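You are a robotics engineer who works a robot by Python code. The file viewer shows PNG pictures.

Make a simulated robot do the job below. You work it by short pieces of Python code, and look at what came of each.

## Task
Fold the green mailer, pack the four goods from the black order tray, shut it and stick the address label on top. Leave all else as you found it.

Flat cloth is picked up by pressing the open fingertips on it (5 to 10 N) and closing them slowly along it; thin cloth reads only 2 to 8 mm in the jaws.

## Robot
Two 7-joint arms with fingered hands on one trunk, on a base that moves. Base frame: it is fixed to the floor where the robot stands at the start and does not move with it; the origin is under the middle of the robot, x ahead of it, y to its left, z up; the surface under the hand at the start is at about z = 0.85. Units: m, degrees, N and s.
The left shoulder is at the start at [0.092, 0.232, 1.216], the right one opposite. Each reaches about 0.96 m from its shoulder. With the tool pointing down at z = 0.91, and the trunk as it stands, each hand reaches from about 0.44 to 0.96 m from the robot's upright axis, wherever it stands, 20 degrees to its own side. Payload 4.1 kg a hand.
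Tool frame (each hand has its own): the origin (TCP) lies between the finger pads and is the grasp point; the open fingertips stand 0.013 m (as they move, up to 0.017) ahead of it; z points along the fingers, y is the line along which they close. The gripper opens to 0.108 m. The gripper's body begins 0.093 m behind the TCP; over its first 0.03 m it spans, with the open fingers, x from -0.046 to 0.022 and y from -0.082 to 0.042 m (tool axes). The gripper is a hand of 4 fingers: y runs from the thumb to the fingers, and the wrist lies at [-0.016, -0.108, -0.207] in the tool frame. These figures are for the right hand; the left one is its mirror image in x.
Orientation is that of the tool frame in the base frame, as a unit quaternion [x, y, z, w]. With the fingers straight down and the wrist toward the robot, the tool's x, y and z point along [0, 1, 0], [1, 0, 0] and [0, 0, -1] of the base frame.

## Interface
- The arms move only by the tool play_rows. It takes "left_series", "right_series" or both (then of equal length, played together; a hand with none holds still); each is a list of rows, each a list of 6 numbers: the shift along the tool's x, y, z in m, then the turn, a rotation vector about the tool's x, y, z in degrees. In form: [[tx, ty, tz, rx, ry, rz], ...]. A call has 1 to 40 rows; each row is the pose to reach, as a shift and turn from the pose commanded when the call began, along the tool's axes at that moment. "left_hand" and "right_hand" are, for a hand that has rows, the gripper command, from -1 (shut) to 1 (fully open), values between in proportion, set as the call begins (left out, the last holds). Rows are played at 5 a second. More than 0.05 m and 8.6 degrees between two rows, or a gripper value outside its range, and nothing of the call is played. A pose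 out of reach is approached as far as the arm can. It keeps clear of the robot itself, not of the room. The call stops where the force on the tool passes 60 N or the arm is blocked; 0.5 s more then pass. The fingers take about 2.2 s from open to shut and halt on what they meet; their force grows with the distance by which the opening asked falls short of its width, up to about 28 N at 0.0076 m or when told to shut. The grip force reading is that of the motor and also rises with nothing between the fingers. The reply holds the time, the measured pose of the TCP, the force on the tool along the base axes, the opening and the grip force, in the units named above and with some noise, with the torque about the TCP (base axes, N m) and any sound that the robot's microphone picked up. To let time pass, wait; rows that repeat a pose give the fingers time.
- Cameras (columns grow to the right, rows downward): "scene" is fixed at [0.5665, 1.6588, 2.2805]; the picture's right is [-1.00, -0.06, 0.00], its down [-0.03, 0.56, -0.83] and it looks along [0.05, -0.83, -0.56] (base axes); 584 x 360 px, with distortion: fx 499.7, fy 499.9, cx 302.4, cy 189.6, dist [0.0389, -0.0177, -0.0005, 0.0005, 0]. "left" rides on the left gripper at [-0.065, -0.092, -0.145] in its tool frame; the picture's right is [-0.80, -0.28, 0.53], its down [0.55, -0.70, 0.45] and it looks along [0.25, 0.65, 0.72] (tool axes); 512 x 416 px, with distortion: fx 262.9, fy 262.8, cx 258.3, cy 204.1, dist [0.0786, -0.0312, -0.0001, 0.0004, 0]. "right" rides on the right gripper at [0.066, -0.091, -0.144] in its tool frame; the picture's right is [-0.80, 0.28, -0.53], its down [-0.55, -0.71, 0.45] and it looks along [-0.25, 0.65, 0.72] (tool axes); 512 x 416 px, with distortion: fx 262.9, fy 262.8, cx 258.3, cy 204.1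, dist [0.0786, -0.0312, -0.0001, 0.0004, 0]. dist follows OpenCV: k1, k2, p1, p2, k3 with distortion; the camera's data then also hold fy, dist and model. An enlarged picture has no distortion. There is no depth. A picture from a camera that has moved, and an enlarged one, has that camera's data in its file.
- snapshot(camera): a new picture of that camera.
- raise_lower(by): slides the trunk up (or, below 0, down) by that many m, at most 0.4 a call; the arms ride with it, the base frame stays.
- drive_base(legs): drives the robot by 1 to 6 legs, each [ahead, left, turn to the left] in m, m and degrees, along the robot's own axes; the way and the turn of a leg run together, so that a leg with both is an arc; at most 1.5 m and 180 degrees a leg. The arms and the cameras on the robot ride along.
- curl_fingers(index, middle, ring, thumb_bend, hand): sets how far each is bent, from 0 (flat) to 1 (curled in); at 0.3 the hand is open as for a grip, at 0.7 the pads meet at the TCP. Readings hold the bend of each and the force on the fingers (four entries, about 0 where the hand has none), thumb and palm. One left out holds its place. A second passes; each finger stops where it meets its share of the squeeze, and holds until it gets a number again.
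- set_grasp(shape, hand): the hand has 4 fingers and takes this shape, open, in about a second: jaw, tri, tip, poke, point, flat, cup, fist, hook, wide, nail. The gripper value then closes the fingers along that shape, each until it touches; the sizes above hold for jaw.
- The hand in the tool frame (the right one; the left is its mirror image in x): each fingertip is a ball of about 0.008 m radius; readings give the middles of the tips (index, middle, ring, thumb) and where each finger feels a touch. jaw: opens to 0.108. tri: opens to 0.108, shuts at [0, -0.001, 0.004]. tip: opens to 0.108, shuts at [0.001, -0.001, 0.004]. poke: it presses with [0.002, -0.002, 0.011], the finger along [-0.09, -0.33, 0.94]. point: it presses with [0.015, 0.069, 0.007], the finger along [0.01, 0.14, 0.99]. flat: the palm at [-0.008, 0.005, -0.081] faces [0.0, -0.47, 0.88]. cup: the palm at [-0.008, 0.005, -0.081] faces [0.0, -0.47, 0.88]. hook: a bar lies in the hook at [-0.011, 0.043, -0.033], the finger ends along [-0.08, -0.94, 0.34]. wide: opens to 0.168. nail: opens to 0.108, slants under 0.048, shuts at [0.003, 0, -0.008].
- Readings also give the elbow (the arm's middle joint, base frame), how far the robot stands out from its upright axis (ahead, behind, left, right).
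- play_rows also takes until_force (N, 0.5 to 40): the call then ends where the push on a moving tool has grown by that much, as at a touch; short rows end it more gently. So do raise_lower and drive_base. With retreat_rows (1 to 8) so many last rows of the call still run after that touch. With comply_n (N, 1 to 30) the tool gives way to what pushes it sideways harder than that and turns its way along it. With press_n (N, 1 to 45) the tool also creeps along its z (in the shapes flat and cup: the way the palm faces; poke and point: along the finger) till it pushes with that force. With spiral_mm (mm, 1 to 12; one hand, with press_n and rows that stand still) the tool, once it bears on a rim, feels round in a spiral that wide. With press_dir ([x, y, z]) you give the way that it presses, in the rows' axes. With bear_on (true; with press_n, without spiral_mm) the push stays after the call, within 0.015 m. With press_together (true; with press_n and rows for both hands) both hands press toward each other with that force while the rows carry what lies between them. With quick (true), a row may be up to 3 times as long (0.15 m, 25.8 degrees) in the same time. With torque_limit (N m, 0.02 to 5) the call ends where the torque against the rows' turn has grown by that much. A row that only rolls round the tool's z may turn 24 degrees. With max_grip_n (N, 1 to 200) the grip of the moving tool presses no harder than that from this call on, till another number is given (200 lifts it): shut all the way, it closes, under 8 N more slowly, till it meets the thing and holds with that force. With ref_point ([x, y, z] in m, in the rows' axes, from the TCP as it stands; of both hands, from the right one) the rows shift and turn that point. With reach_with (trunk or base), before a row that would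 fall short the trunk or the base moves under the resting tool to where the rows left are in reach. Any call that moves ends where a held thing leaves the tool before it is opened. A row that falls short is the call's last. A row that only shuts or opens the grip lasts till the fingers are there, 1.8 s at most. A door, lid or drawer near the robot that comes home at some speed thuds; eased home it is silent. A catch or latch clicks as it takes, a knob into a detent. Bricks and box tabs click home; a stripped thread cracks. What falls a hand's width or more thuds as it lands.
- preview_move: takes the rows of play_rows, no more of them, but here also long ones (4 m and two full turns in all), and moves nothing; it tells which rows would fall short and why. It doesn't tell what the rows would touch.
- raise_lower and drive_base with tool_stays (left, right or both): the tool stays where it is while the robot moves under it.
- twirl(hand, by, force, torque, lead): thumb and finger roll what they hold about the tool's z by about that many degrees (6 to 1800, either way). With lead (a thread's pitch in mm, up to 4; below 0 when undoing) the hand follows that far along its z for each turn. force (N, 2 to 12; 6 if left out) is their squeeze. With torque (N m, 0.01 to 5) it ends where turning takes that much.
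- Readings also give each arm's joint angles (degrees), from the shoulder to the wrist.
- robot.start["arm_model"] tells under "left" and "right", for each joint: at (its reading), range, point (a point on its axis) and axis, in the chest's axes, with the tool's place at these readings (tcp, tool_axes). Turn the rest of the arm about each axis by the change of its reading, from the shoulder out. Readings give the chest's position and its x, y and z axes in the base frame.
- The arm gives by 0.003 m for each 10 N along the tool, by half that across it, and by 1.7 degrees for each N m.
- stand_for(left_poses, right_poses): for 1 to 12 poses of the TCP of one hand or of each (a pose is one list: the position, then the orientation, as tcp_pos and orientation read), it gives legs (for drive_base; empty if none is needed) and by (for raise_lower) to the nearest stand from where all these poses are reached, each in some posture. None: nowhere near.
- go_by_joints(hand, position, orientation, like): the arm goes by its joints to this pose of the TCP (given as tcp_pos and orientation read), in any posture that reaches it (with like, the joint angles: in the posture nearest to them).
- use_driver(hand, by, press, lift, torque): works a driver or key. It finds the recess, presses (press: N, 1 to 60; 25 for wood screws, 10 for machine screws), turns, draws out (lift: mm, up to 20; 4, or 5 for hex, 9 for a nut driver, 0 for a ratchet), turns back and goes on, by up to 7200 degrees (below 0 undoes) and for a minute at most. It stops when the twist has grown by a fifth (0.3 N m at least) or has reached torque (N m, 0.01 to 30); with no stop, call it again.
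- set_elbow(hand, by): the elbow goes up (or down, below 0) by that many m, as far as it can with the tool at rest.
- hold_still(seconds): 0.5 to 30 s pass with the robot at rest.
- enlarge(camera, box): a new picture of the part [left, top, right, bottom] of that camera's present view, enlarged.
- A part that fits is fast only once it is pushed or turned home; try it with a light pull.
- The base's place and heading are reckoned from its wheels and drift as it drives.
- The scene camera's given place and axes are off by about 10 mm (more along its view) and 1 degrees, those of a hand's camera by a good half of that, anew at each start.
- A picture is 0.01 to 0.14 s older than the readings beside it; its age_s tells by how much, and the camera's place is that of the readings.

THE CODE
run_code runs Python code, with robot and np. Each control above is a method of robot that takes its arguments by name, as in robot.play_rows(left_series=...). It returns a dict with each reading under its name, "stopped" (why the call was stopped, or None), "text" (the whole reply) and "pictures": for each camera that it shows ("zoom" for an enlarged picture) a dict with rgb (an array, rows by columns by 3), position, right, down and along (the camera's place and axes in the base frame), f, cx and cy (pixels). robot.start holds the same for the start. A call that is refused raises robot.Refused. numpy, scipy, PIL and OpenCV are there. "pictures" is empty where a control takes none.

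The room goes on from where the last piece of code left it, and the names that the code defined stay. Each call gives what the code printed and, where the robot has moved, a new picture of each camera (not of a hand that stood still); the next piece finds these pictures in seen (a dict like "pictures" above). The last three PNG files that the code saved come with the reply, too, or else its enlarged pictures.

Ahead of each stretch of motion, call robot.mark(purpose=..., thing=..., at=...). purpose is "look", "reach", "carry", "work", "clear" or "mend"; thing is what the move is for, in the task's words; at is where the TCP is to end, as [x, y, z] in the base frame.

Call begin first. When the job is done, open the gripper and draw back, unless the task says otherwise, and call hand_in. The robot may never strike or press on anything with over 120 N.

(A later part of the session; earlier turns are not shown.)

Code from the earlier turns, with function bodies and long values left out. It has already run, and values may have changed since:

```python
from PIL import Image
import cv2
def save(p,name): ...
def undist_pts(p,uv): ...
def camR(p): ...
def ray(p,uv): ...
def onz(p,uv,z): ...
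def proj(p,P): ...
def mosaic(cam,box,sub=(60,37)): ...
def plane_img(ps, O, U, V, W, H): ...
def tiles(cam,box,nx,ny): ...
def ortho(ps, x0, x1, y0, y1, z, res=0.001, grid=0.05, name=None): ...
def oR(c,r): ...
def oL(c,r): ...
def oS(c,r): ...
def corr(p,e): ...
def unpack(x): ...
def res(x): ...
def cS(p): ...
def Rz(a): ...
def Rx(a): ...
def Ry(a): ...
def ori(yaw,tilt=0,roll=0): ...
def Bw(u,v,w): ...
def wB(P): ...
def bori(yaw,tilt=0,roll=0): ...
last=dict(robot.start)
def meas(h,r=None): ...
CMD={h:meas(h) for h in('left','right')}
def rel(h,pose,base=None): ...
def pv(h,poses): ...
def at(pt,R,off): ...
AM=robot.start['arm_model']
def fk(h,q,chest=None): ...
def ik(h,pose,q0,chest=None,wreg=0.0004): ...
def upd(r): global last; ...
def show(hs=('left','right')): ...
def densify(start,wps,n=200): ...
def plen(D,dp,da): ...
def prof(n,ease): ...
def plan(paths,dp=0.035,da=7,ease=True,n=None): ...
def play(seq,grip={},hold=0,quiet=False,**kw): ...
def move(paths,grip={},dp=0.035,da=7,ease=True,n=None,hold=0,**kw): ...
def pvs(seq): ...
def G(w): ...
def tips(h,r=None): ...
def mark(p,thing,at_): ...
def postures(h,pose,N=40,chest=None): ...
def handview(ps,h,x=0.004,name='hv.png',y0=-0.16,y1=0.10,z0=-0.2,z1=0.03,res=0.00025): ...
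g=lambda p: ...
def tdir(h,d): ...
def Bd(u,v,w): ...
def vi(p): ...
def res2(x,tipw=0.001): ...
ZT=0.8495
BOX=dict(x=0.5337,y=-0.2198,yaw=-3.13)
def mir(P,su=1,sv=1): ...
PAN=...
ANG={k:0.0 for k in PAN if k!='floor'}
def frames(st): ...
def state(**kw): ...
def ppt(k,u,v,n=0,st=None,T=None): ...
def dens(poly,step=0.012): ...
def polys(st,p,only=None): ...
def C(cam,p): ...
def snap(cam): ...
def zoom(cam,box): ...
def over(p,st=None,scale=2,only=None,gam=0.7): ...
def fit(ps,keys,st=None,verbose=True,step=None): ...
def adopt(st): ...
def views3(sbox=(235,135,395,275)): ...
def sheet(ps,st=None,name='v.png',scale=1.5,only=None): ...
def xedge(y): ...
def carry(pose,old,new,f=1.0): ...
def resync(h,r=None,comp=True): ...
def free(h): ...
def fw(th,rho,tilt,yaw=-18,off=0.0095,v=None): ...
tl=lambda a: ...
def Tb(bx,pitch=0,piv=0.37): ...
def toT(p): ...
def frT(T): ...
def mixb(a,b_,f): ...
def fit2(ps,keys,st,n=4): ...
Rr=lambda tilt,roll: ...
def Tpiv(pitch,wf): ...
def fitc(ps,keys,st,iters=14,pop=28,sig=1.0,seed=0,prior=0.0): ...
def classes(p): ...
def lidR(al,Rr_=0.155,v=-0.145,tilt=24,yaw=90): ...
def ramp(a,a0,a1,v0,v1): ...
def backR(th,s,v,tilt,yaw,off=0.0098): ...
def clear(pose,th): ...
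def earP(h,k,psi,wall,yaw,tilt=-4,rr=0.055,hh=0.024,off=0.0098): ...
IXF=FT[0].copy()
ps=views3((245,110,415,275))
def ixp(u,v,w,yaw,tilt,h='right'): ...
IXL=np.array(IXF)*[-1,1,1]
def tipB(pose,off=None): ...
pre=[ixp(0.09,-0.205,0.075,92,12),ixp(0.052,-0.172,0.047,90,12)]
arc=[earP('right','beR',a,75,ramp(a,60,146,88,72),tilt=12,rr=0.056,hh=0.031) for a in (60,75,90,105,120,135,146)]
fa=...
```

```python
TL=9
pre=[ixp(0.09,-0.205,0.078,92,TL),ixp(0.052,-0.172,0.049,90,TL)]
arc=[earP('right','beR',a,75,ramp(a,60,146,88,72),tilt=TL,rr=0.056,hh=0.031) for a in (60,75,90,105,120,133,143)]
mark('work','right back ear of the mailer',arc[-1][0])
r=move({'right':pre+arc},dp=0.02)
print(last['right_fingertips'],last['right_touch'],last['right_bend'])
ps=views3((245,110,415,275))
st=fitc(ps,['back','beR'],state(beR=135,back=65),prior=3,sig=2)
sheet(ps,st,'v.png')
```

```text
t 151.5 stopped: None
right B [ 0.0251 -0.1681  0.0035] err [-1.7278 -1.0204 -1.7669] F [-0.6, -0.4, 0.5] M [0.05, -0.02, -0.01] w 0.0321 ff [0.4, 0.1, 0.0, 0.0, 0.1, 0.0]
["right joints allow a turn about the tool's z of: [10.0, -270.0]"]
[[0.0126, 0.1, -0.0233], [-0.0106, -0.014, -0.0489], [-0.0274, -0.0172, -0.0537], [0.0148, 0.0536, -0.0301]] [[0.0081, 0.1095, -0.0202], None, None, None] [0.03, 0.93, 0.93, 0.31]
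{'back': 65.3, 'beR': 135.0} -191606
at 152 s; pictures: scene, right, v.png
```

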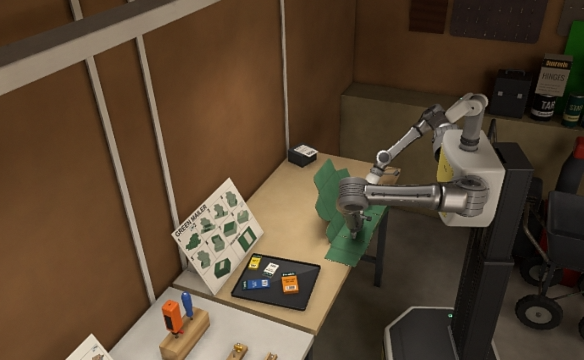

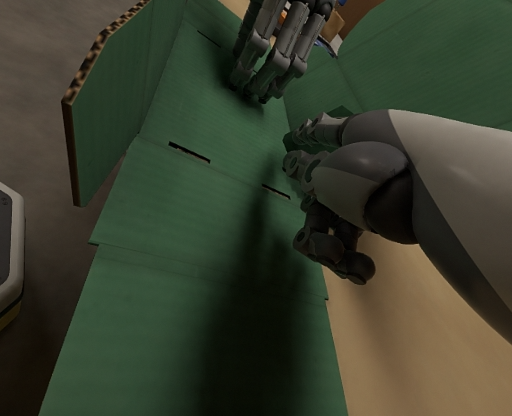

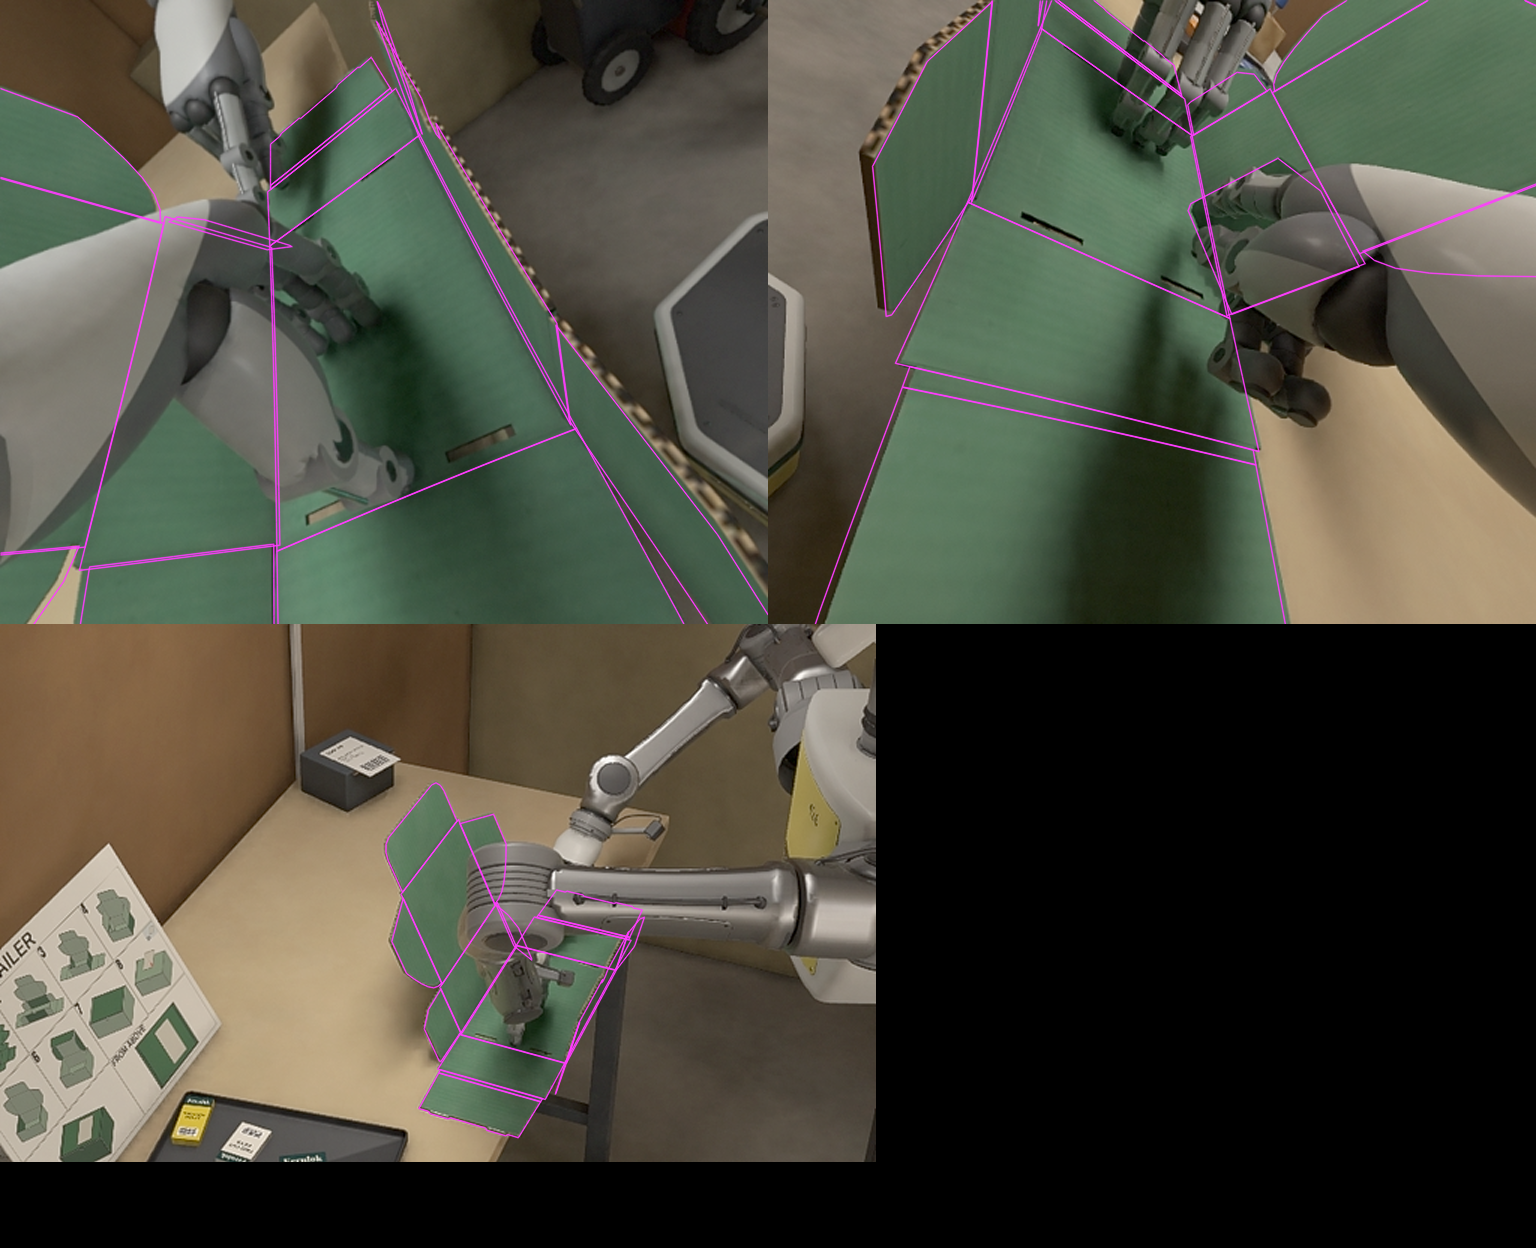

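```python
adopt(st); ANG['beR']=77
out=[ixp(0.036,-0.11,0.047,74,TL),ixp(0.025,-0.155,0.05,76,TL),ixp(-0.04,-0.198,0.05,78,TL),ixp(-0.098,-0.203,0.042,76,TL),ixp(-0.116,-0.182,0.036,76,TL)]
fa=[earP('right','feR',a,82,ramp(a,0,146,76,102),tilt=TL,rr=0.056,hh=0.033) for a in (-18,0,20,40,60,75,90,105,120,133,145)]
s1=plan({'right':out},dp=0.035)
print(pvs(plan({'right':out+fa},dp=0.02)))
mark('reach','right front ear of the mailer',out[-1][0])
r=play(s1)
ps=views3((245,110,415,275))
st=fitc(ps,['back','beR','front','feR'],state(),prior=3,sig=1.5)
sheet(ps,st,'v.png')
```

```text
['every row is in reach']
t 153.9 stopped: None
right B [-0.129  -0.2789 -0.0012] err [-1.8759 -0.0268 -0.4249] F [-0.6, -0.8, 0.0] M [-0.01, 0.0, 0.0] w 0.0333 ff [0.0, 0.0, 0.0, 0.1, 0.0, 0.0]
["right joints allow a turn about the tool's z of: [30.0, -190.0]"]
{'back': 64.2, 'beR': 71.3, 'front': 78.8, 'feR': -1.6} -113200
at 154 s; pictures: scene, right, v.png
```

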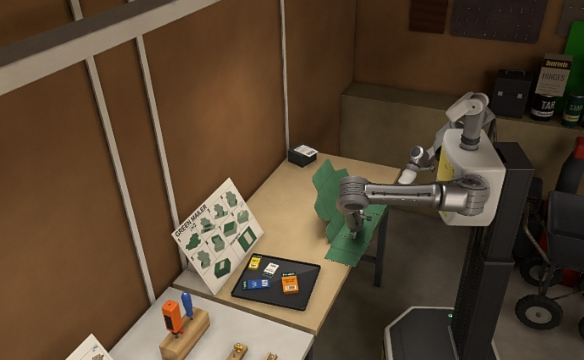

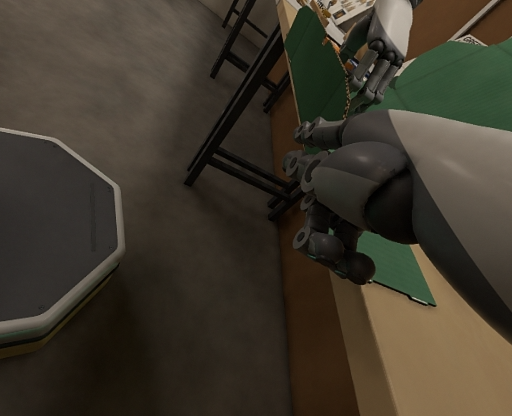

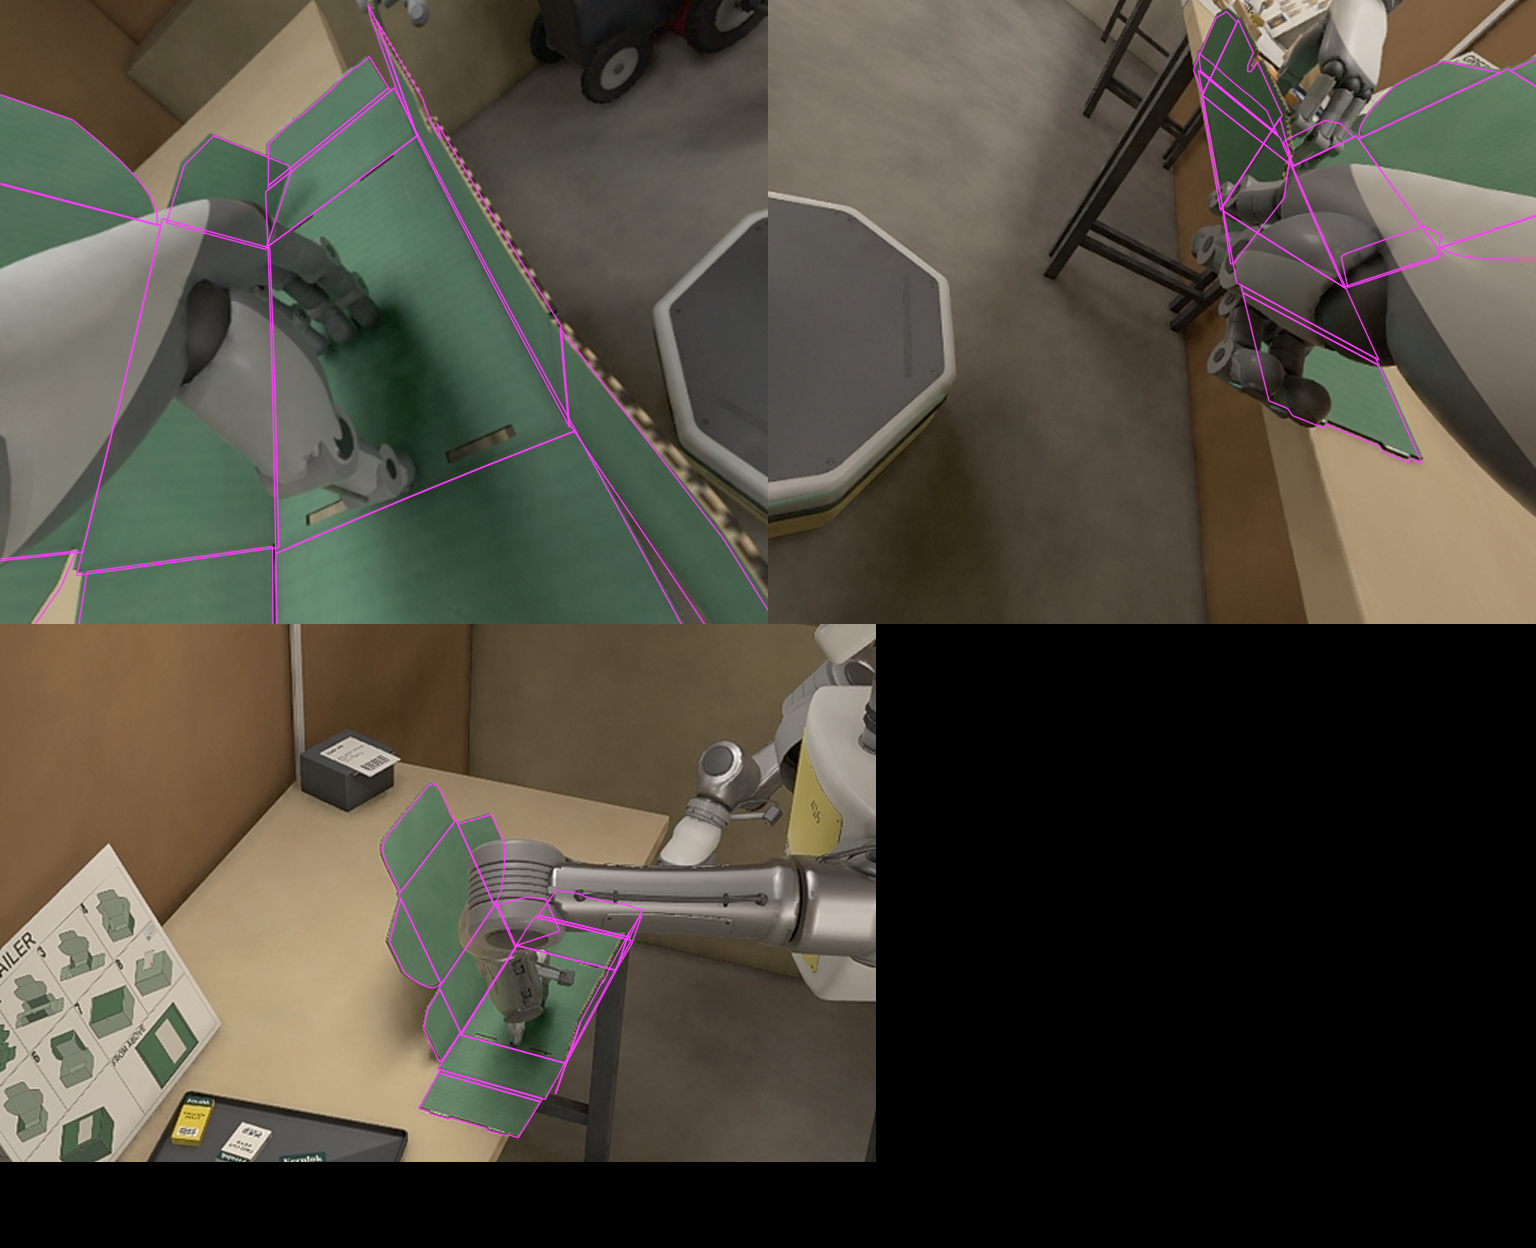

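```python
adopt(st)
fa=[earP('right','feR',a,82,ramp(a,0,146,76,102),tilt=TL,rr=0.056,hh=0.034) for a in (-18,0,20,40,60,75,90,105,120,133,146)]
mark('work','right front ear of the mailer',fa[-1][0])
r=move({'right':fa},dp=0.016)
print(last['right_fingertips'],last['right_touch'],last['right_bend'],wB(tips('right')[0]))
ps=views3((245,110,415,275))
st=fitc(ps,['back','beR','front','feR'],state(feR=135,front=74),prior=3,sig=1.5)
sheet(ps,st,'v.png')
```

```text
t 157.4 stopped: None
right B [-0.0122 -0.1625  0.0033] err [-3.6192 -0.8064 -0.4329] F [1.0, -1.0, 0.1] M [0.04, -0.02, -0.09] w 0.0277 ff [0.9, 0.0, 0.1, 0.0, 0.0, 0.0]
["right joints allow a turn about the tool's z of: [40.0, -310.0]"]
[[0.0179, 0.0943, -0.0175], [-0.0106, -0.014, -0.0489], [-0.0274, -0.0172, -0.0537], [0.0148, 0.0536, -0.0301]] [[0.0245, 0.1017, -0.0144], None, None, None] [0.08, 0.93, 0.93, 0.31] [-0.0489 -0.078   0.0353]
{'back': 64.0, 'beR': 69.2, 'front': 69.7, 'feR': 136.0} -154284
at 157 s; pictures: scene, right, v.png
```

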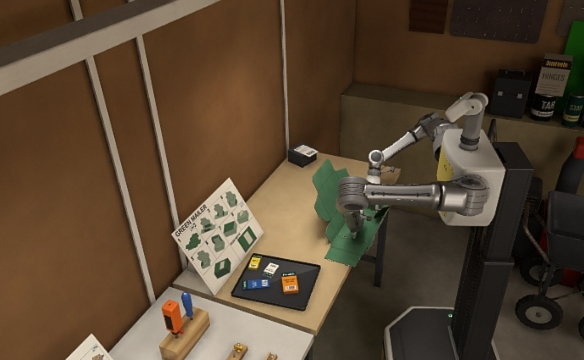

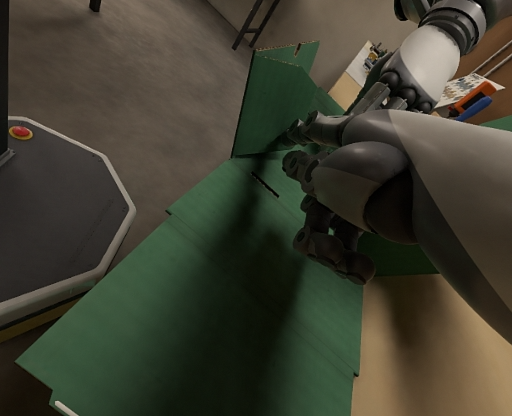

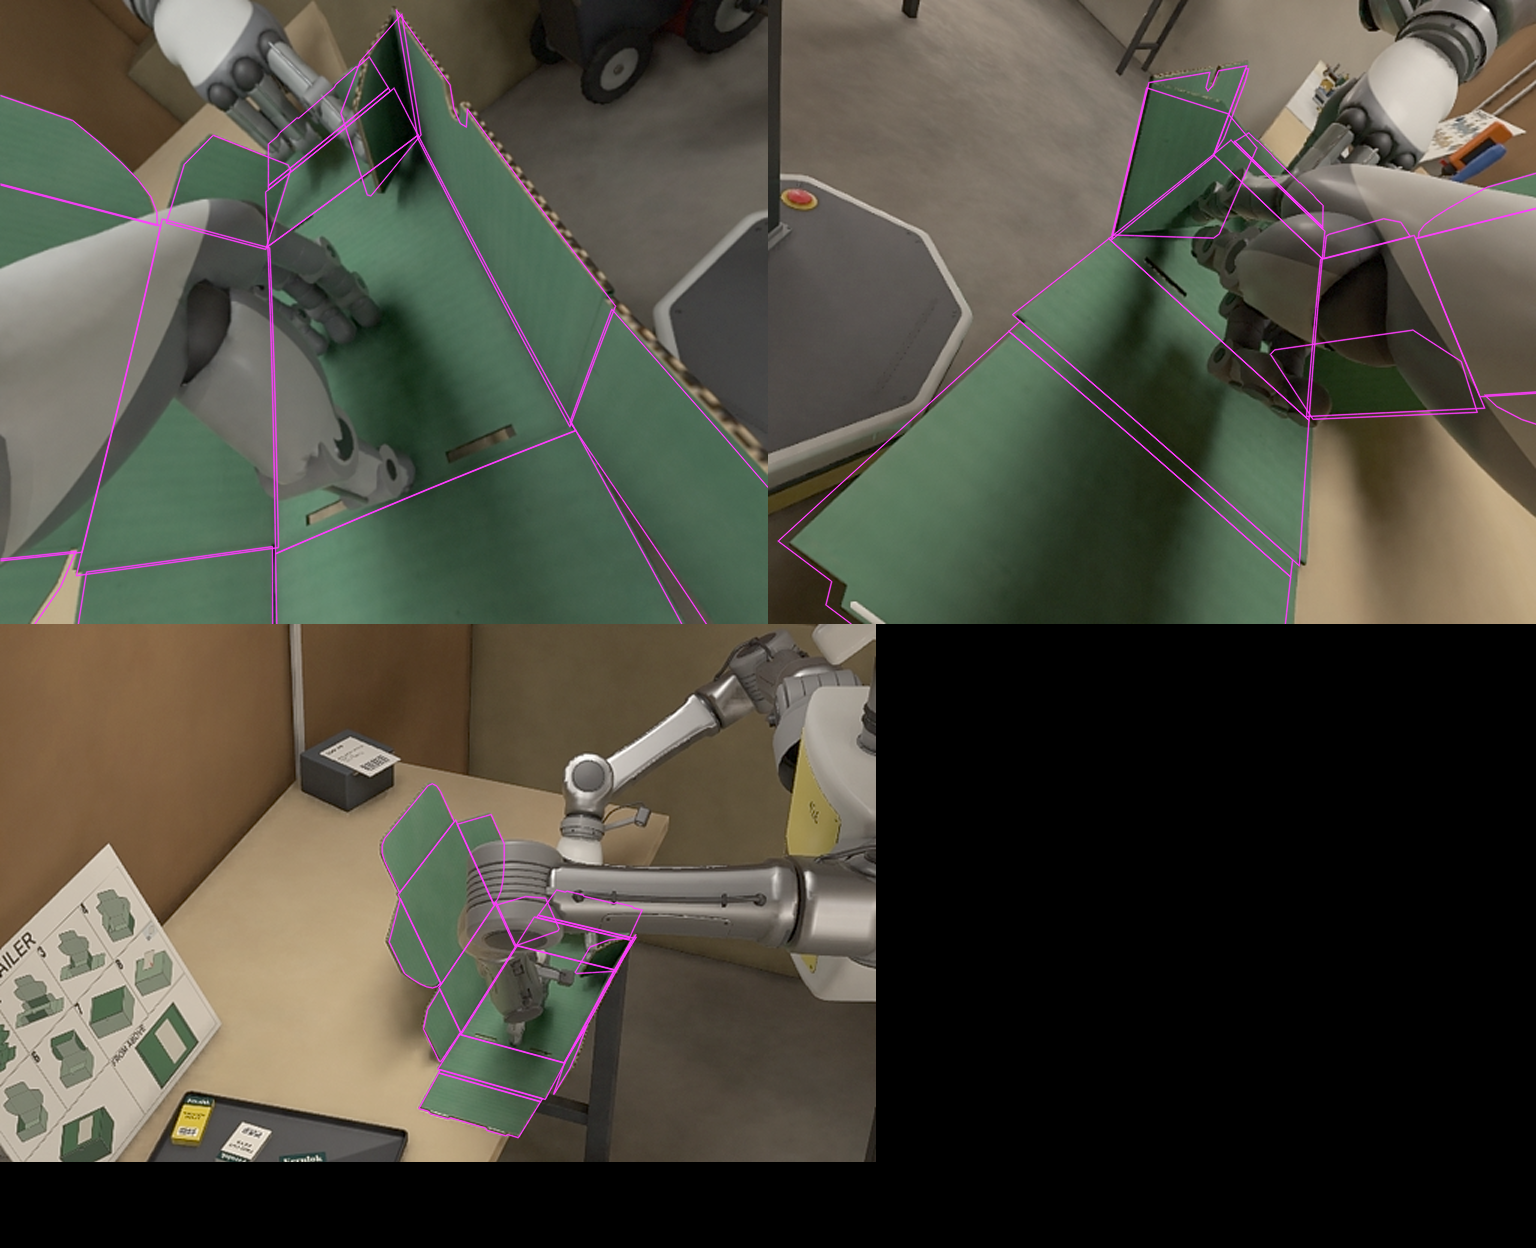

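```python
adopt(st)
for yaw,tilt in [(55,20),(45,20),(60,24),(65,24),(35,15)]:
    P=ixp(-0.056,-0.205,-0.018,yaw,tilt)
    P0=ixp(-0.11,-0.13,0.05,74,TL)
    print(yaw,tilt,np.round(P[0],3),pv('right',[P0,ixp(-0.11,-0.22,-0.018,yaw,tilt),P])[:300])
    q,e,a=ik('right',P,np.array(last['right_joint angles'])); print('   ',np.round(q),round(e,4),round(a,1),np.round(fk('right',q)[2][3],3),np.round(fk('right',q)[2][5],3))
print(AM['right']['range'],last['right_joint angles'])
```

```text
55 20 [ 0.216 -0.408  0.777] every row is in reach
right fingertips at the last pose, as now bent (base frame): [[0.288, -0.357, 0.839], [0.195, -0.435, 0.817], [0.2, -0.451, 0.821], [0.24, -0.375, 0.822]]
    [-52.  40.   3. 104. -55.  35.  72.] 0.0 0.0 [-0.204 -0.453  1.096] [ 0.08  -0.516  0.935]
45 20 [ 0.207 -0.396  0.777] every row is in reach
right fingertips at the last pose, as now bent (base frame): [[0.286, -0.358, 0.839], [0.182, -0.419, 0.817], [0.184, -0.435, 0.821], [0.237, -0.368, 0.822]]
    [-55.  34.   4. 108. -58.  27.  76.] 0.0 0.0 [-0.231 -0.413  1.093] [ 0.054 -0.478  0.935]
60 24 [ 0.224 -0.411  0.771] every row is in reach
right fingertips at the last pose, as now bent (base frame): [[0.288, -0.357, 0.839], [0.204, -0.441, 0.809], [0.21, -0.457, 0.812], [0.243, -0.378, 0.819]]
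    [-48.  40.   3.  99. -50.  43.  66.] 0.0 0.0 [-0.189 -0.456  1.08 ] [ 0.09  -0.537  0.916]
65 24 [ 0.23  -0.416  0.771] every row is in reach
right fingertips at the last pose, as now bent (base frame): [[0.288, -0.356, 0.839], [0.212, -0.447, 0.809], [0.22, -0.462, 0.812], [0.246, -0.381, 0.819]]
    [-46.  43.   2.  96. -49.  46.  64.] 0.0 0.0 [-0.172 -0.476  1.082] [ 0.107 -0.553  0.916]
35 15 [ 0.196 -0.383  0.785] every row is in reach
right fingertips at the last pose, as now bent (base frame): [[0.286, -0.359, 0.839], [0.171, -0.401, 0.827], [0.171, -0.417, 0.831], [0.234, -0.36, 0.826]]
    [-51.  72. -25. 115. -98. -23. 145.] 0.0001 0.0 [-0.112 -0.576  1.212] [ 0.045 -0.434  0.957]
[[-66.0, 170.0], [-23.0, 147.0], [-147.0, 147.0], [2.0, 144.0], [-164.0, 164.0], [-115.0, 115.0], [-172.0, 172.0]] [-11.1, 74.0, -24.7, 108.7, -65.6, 47.8, 92.1]
at 158 s; pictures: scene, right
```

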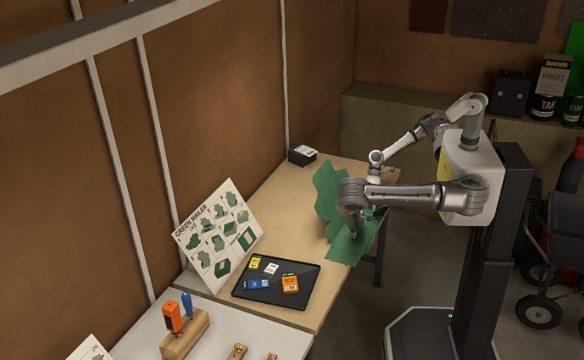

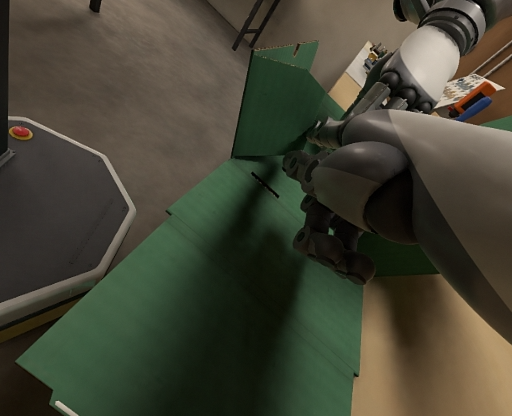

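```python
r=robot.snapshot(camera='right'); print(r['text']); print(r.keys())
ps=views3((245,110,415,275))
st=fitc(ps,['front','feR'],state(),prior=3,sig=1.5)
sheet(ps[:2],st,'v.png')
```

```text
taken
dict_keys(['stopped', 'text', 'taken', 'pictures'])
{'front': 67.6, 'feR': 132.2} -156382
at 158 s; pictures: v.png
```

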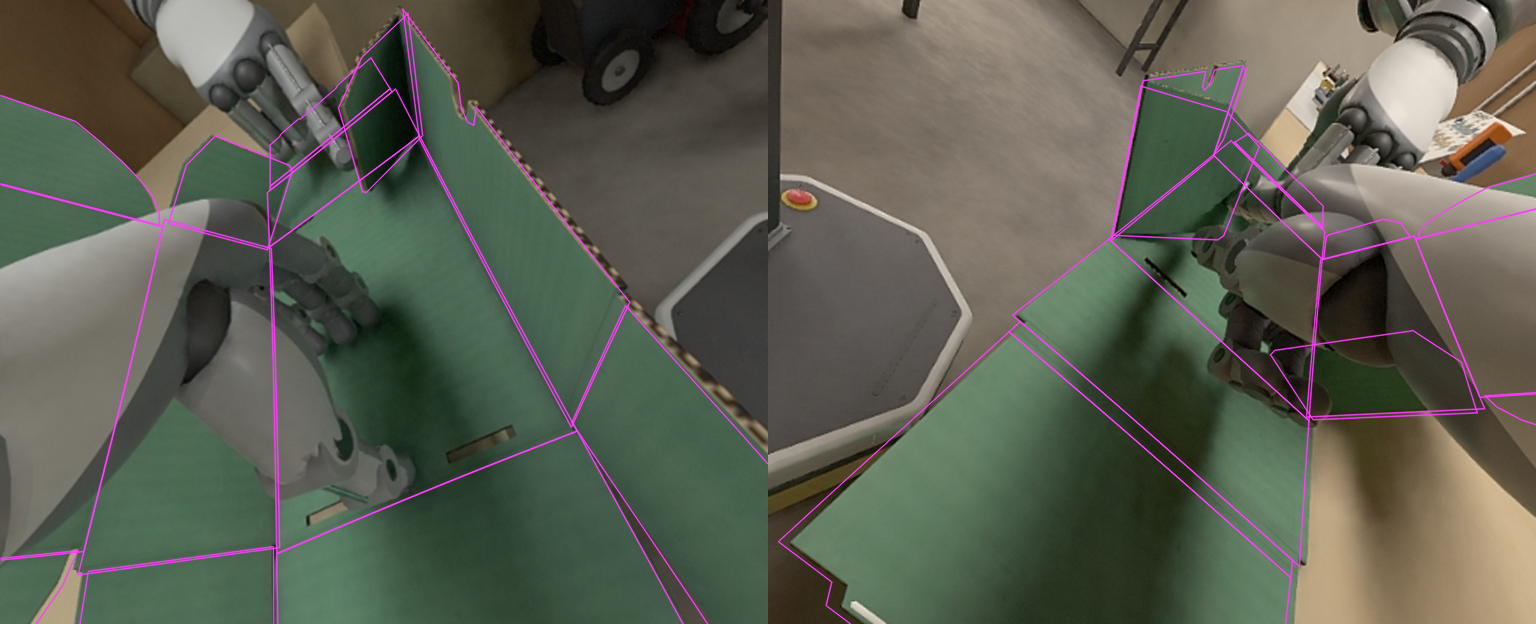

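```python
adopt(st)
A=[ixp(-0.048,-0.060,0.042,102,TL)]
B_=[ixp(-0.040,-0.10,0.044,98,TL),ixp(-0.05,-0.148,0.048,90,TL),ixp(-0.10,-0.142,0.05,80,TL),ixp(-0.126,-0.122,0.052,76,TL),ixp(-0.122,-0.098,0.053,76,TL)]
G_=[ixp(-0.10,-0.097,0.054,76,TL),ixp(-0.081,-0.097,0.055,76,TL)]
H_=[ixp(-0.112,-0.115,0.05,72,12),ixp(-0.118,-0.19,0.02,60,22),ixp(-0.100,-0.252,-0.016,50,29)]
old=CMD['right']; seq=[]
for part,dp in ((A,0.006),(B_,0.028),(G_,0.014),(H_,0.035)):
    s_=plan({'right':part},dp=dp)['right']; seq+=s_; CMD['right']=s_[-1]; print(len(s_))
CMD['right']=old
print(pvs({'right':seq}))
nA=len(plan({'right':A},dp=0.006)['right'])
mark('work','right front ear and front wall of the mailer',G_[-1][0])
r=move({'right':A},dp=0.006)
r=move({'right':B_},dp=0.028)
r=move({'right':G_},dp=0.014)
print(last['right_touch'],wB(tips('right')[0]))
pG=views3((245,110,415,275))
mark('reach','right side wall of the mailer',H_[-1][0])
r=move({'right':H_},dp=0.035)
print(wB(tips('right')[0]),last['right_joint angles'],last['right_elbow'])
ps=views3((245,110,415,275))
st=fitc(ps,['front','feR','x','y','yaw'],state(front=80,feR=75),prior=3,sig=1.2)
sheet(ps+[pG[0]],st,'v.png')
```

```text
4
10
5
7
['every row is in reach']
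t 159.4 stopped: None
right B [-0.0192 -0.1516  0.0034] err [-3.0716  1.046  -1.8249] F [-0.3, -0.6, 0.9] M [0.01, 0.03, -0.01] w 0.0366 ff [0.4, 0.1, 0.0, 0.1, 0.0, 0.0]
["right joints allow a turn about the tool's z of: [30.0, -230.0]"]
t 161.9 stopped: None
right B [-0.1352 -0.1965  0.0149] err [-2.6887 -1.4873 -1.3249] F [-0.4, 0.1, 0.1] M [0.0, -0.01, -0.01] w 0.0314 ff [0.0, 0.0, 0.1, 0.0, 0.0, 0.1]
["right joints allow a turn about the tool's z of: [60.0, -190.0]"]
t 163.4 stopped: None
right B [-0.0935 -0.1953  0.0178] err [-1.8942 -1.5992 -0.4249] F [-1.3, 0.8, -1.3] M [-0.04, 0.0, 0.1] w 0.0314 ff [1.0, 0.1, 0.0, 0.0, 0.0, 0.0]
["right joints allow a turn about the tool's z of: [60.0, -200.0]"]
[[0.0063, 0.1005, -0.0213], None, None, None] [-0.0839 -0.1009  0.0533]
t 165.3 stopped: None
right B [-0.1404 -0.3207 -0.084 ] err [-0.4245 -1.1984 -0.5988] F [-0.1, 0.3, 0.3] M [0.02, -0.02, 0.0] w 0.0315 ff [0.0, 0.0, 0.1, 0.0, 0.1, 0.0]
["right joints allow a turn about the tool's z of: [190.0, -210.0]"]
[-0.1022 -0.2537 -0.0182] [-55.9, 30.1, 7.5, 96.4, -41.4, 47.8, 53.1] [-0.239, -0.3878, 1.0862]
{'front': 80.7, 'feR': 75.4, 'x': 0.4097, 'y': -0.1843, 'yaw': -21.3} -111100
at 165 s; pictures: scene, right, v.png
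```

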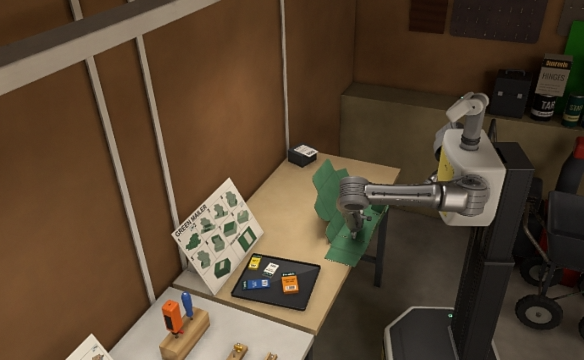

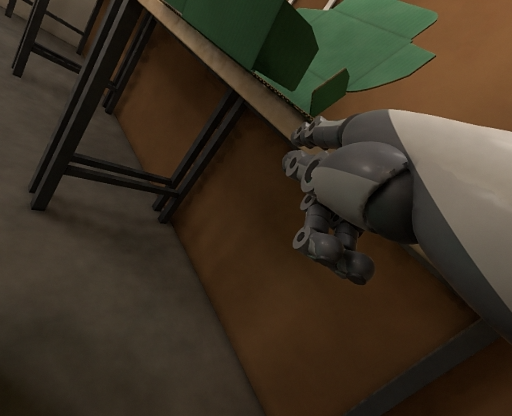

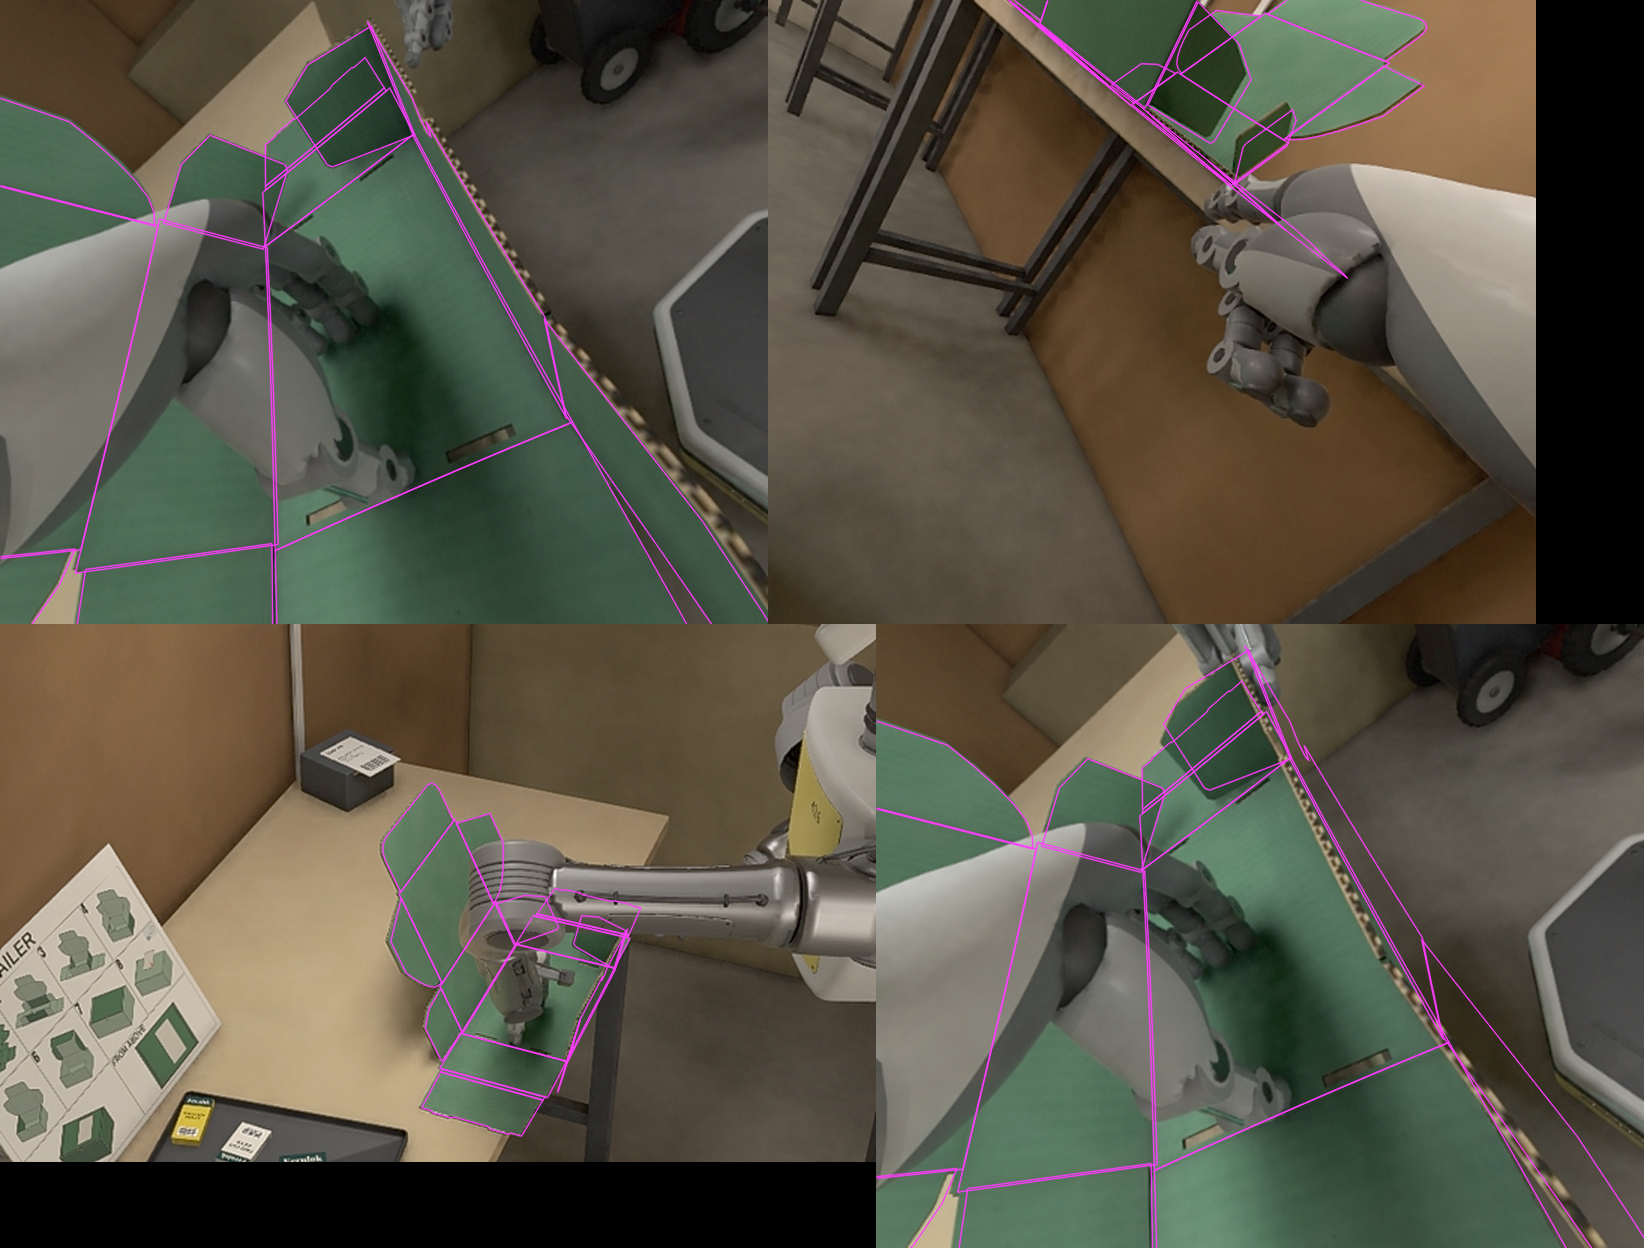

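```python
ANG.update(front=80.5,feR=75,beR=71,back=64)
for v in (-0.12,-0.2,-0.238,-0.28):
    y=Bw(-0.04,v,0)[1]; print(v,np.round(wB([xedge(y),y,ZT]),4))
def sideP(h,phi,rho,u,yaw,tilt,off=0.0098):
    s=-1 if h=='right' else 1; a=np.radians(phi)
    q=0.113+rho*np.cos(a)+off*np.sin(a); w=0.00135+rho*np.sin(a)-off*np.cos(a)
    return ixp(u,s*q,w,-s*yaw,tilt,h)
ins=[ixp(-0.072,-0.240,-0.016,50,29),ixp(-0.053,-0.232,-0.014,50,29)]
up1=[sideP('right',*a) for a in [(3,0.119,-0.053,50,29),(10,0.12,-0.052,50,29),(20,0.122,-0.047,51,29),(30,0.124,-0.042,54,29),(40,0.127,-0.035,62,29),(50,0.13,-0.026,72,29)]]
for p in ins+up1: print(tipB(p), tipB(p,[-0.028,0.010,-0.026]))
print(pvs(plan({'right':ins+up1},dp=0.015)))
mark('reach','right side wall of the mailer',ins[-1][0])
r=move({'right':ins},dp=0.018)
print(wB(tips('right')[0]),last['right_touch'])
ps=views3((245,110,415,275)); sheet(ps,None,'v.png')
```

```text
-0.12 [-0.0405 -0.1202  0.    ]
-0.2 [-0.0381 -0.1992  0.    ]
-0.238 [-0.0369 -0.2368  0.    ]
-0.28 [-0.0356 -0.2782  0.    ]
[-0.072 -0.24  -0.016] [-0.0935 -0.3284 -0.0558]
[-0.053 -0.232 -0.014] [-0.0745 -0.3204 -0.0538]
[-0.053  -0.2323 -0.0022] [-0.0745 -0.3207 -0.042 ]
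[-0.052  -0.2329  0.0125] [-0.0735 -0.3212 -0.0273]
[-0.047  -0.231   0.0339] [-0.067  -0.3197 -0.0059]
[-0.042  -0.2253  0.0549] [-0.0573 -0.3149  0.015 ]
[-0.035  -0.2166  0.0755] [-0.0377 -0.3075  0.0357]
[-0.026  -0.2041  0.0946] [-0.0129 -0.2941  0.0548]
['every row is in reach']
t 166.7 stopped: None
right B [-0.0932 -0.3008 -0.0823] err [-0.1932 -1.3936 -0.8988] F [0.7, 1.0, 0.3] M [0.02, -0.03, -0.01] w 0.0315 ff [0.1, 0.0, 0.1, 0.0, 0.0, 0.0]
["right joints allow a turn about the tool's z of: [180.0, -220.0]"]
Traceback (most recent call last):
  File "code84", line 15, in <module>
    print(wB(tips('right')[0]),last['right_touch'])
                               ~~~~^^^^^^^^^^^^^^^
KeyError: 'right_touch'
at 167 s; pictures: scene, right
```

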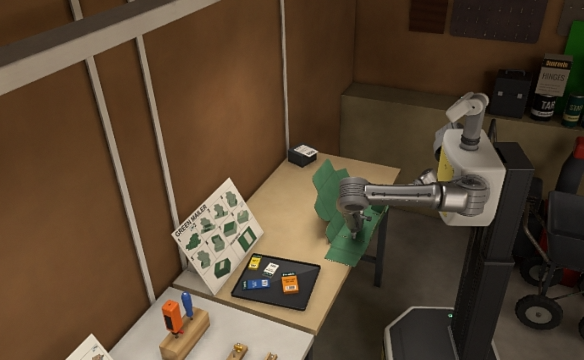

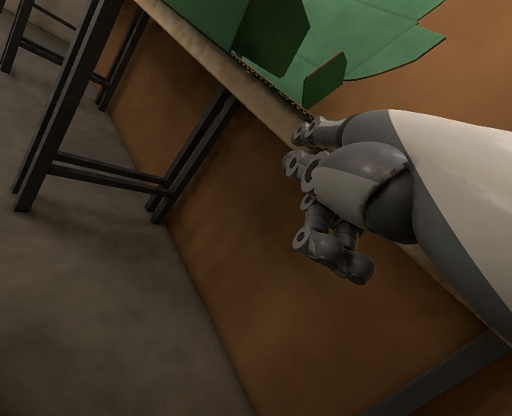

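```python
def tch(h): return last.get(h+'_touch')
print(wB(tips('right')[0]))
mark('work','right side wall of the mailer',up1[-1][0])
r=move({'right':up1},dp=0.014)
print(wB(tips('right')[0]),tch('right'),last['right_fingertips'][0],last['right_bend']); show()
ps=views3((245,110,415,275))
st=fitc(ps,['outR','spR','inR','front','feR','back','beR'],state(outR=42,spR=5,inR=5),prior=3,sig=1.2)
sheet(ps,st,'v.png')
```

```text
[-0.0541 -0.2341 -0.0167]
t 169.4 stopped: None
right B [-0.038  -0.2825  0.025 ] err [ 0.0064 -0.8635 -2.2352] F [-0.5, -0.1, -1.1] M [0.02, 0.05, -0.01] w 0.0271 ff [0.9, 0.0, 0.0, 0.0, 0.0, 0.0]
["right joints allow a turn about the tool's z of: [120.0, -240.0]"]
[-0.0283 -0.2073  0.0841] [[0.0193, 0.1022, -0.0128], None, None, None] [0.014, 0.0938, -0.0159] [0.09, 0.93, 0.93, 0.31]
left B [-0.0036  0.0624  0.016 ] err [ 0.375  0.1   10.95 ] F [-0.8, 1.5, 23.6] M [-0.15, -0.1, 0.01] w 0.0678 ff [0.0, 13.8, 0.1, 0.0, 9.3, 0.1]
right B [-0.038  -0.2825  0.025 ] err [ 0.0064 -0.8635 -2.2352] F [-0.5, -0.1, -1.1] M [0.02, 0.05, -0.01] w 0.0271 ff [0.9, 0.0, 0.0, 0.0, 0.0, 0.0]
{'outR': 42.7, 'spR': 4.4, 'inR': 5.0, 'front': 79.5, 'feR': 73.8, 'back': 64.2, 'beR': 69.0} -111850
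at 169 s; pictures: scene, right, v.png
```

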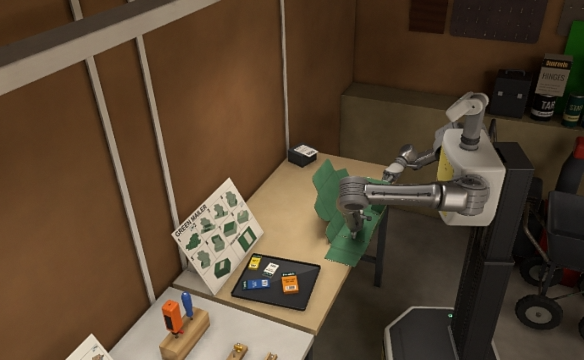

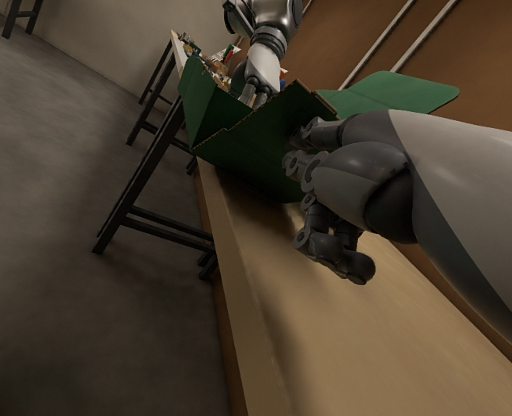

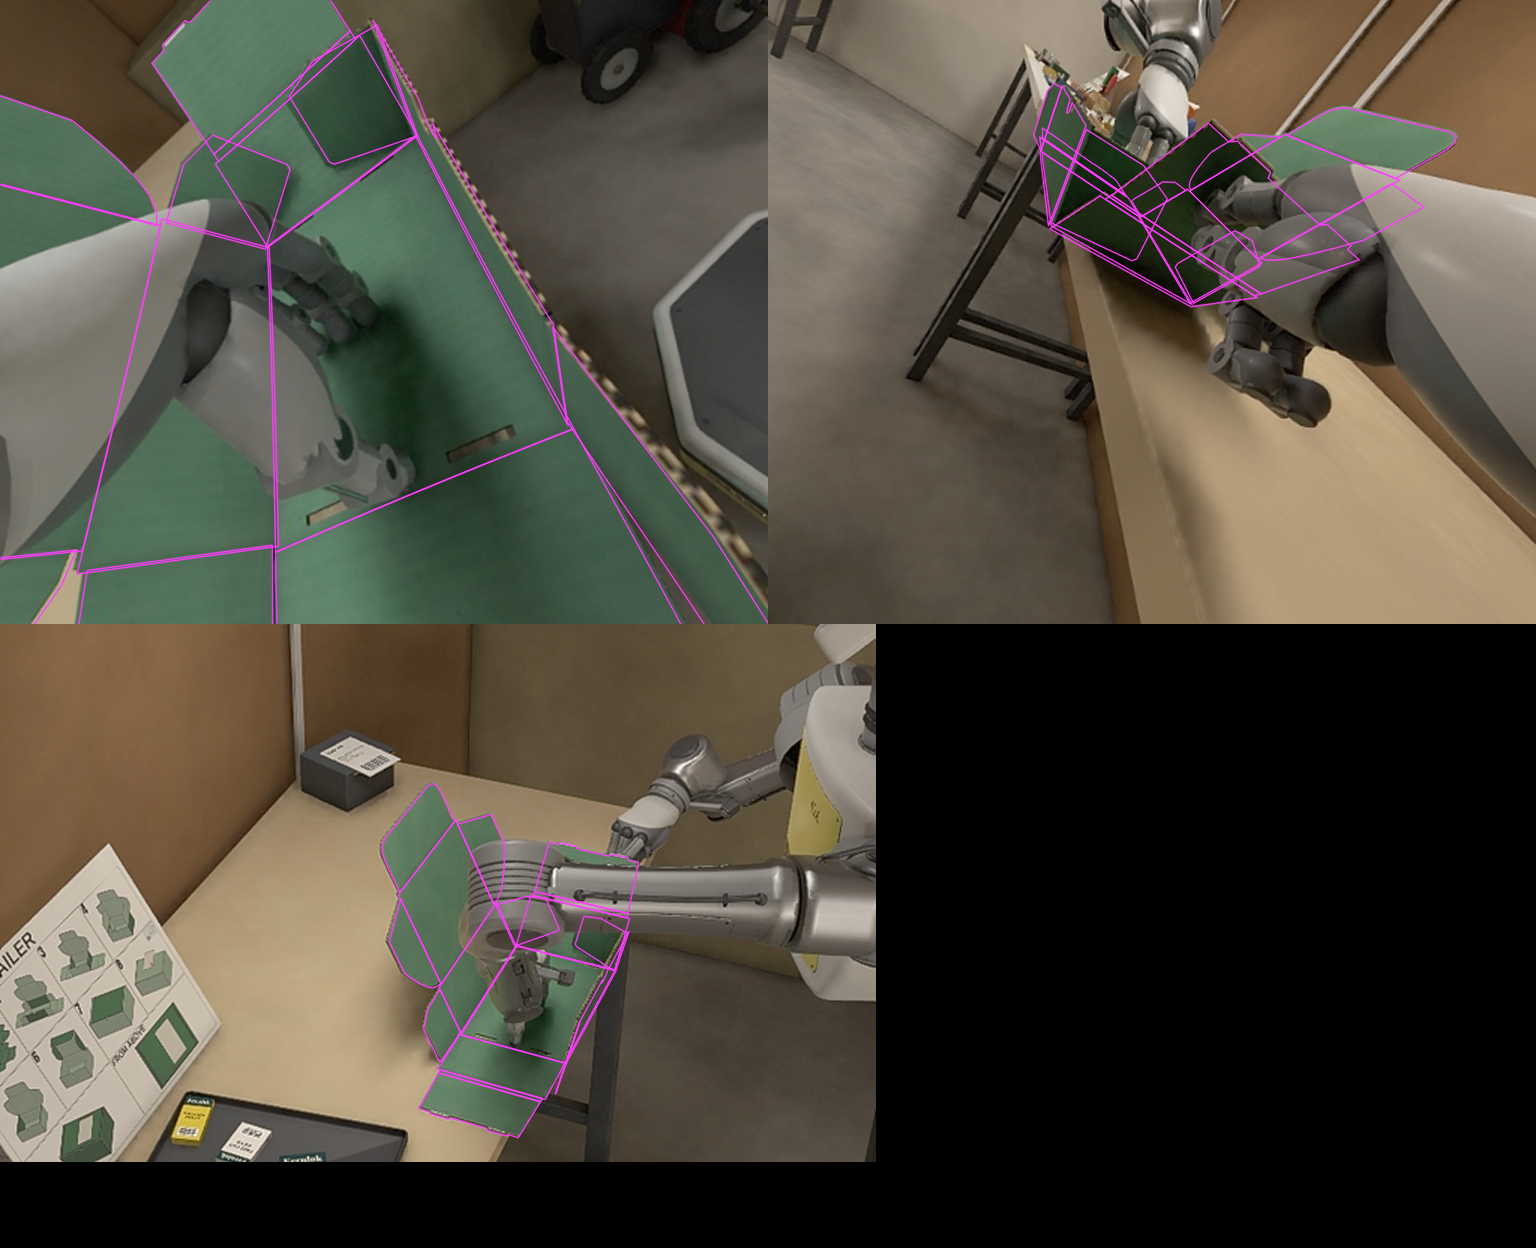

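```python
adopt(st)
z=zoom('right',(265,95,415,225)); 
im=np.clip(255*(np.asarray(z['rgb'])/255.)**0.5,0,255).astype(np.uint8); im=cv2.resize(im,None,fx=2,fy=2,interpolation=cv2.INTER_CUBIC)
for t in tips('right'):
    q=proj(z,t)[0]*2; d=np.linalg.norm(t-z['position']); cv2.circle(im,(int(q[0]),int(q[1])),int(2*z['f']*0.008/d),(255,0,0),1)
Image.fromarray(im).save('a.png')
z2=zoom('scene',(352,150,392,185)); im=np.clip(255*(np.asarray(z2['rgb'])/255.)**0.7,0,255).astype(np.uint8); Image.fromarray(cv2.resize(im,None,fx=2,fy=2,interpolation=cv2.INTER_CUBIC)).save('b.png')
```

```text
at 170 s; pictures: a.png, b.png
```

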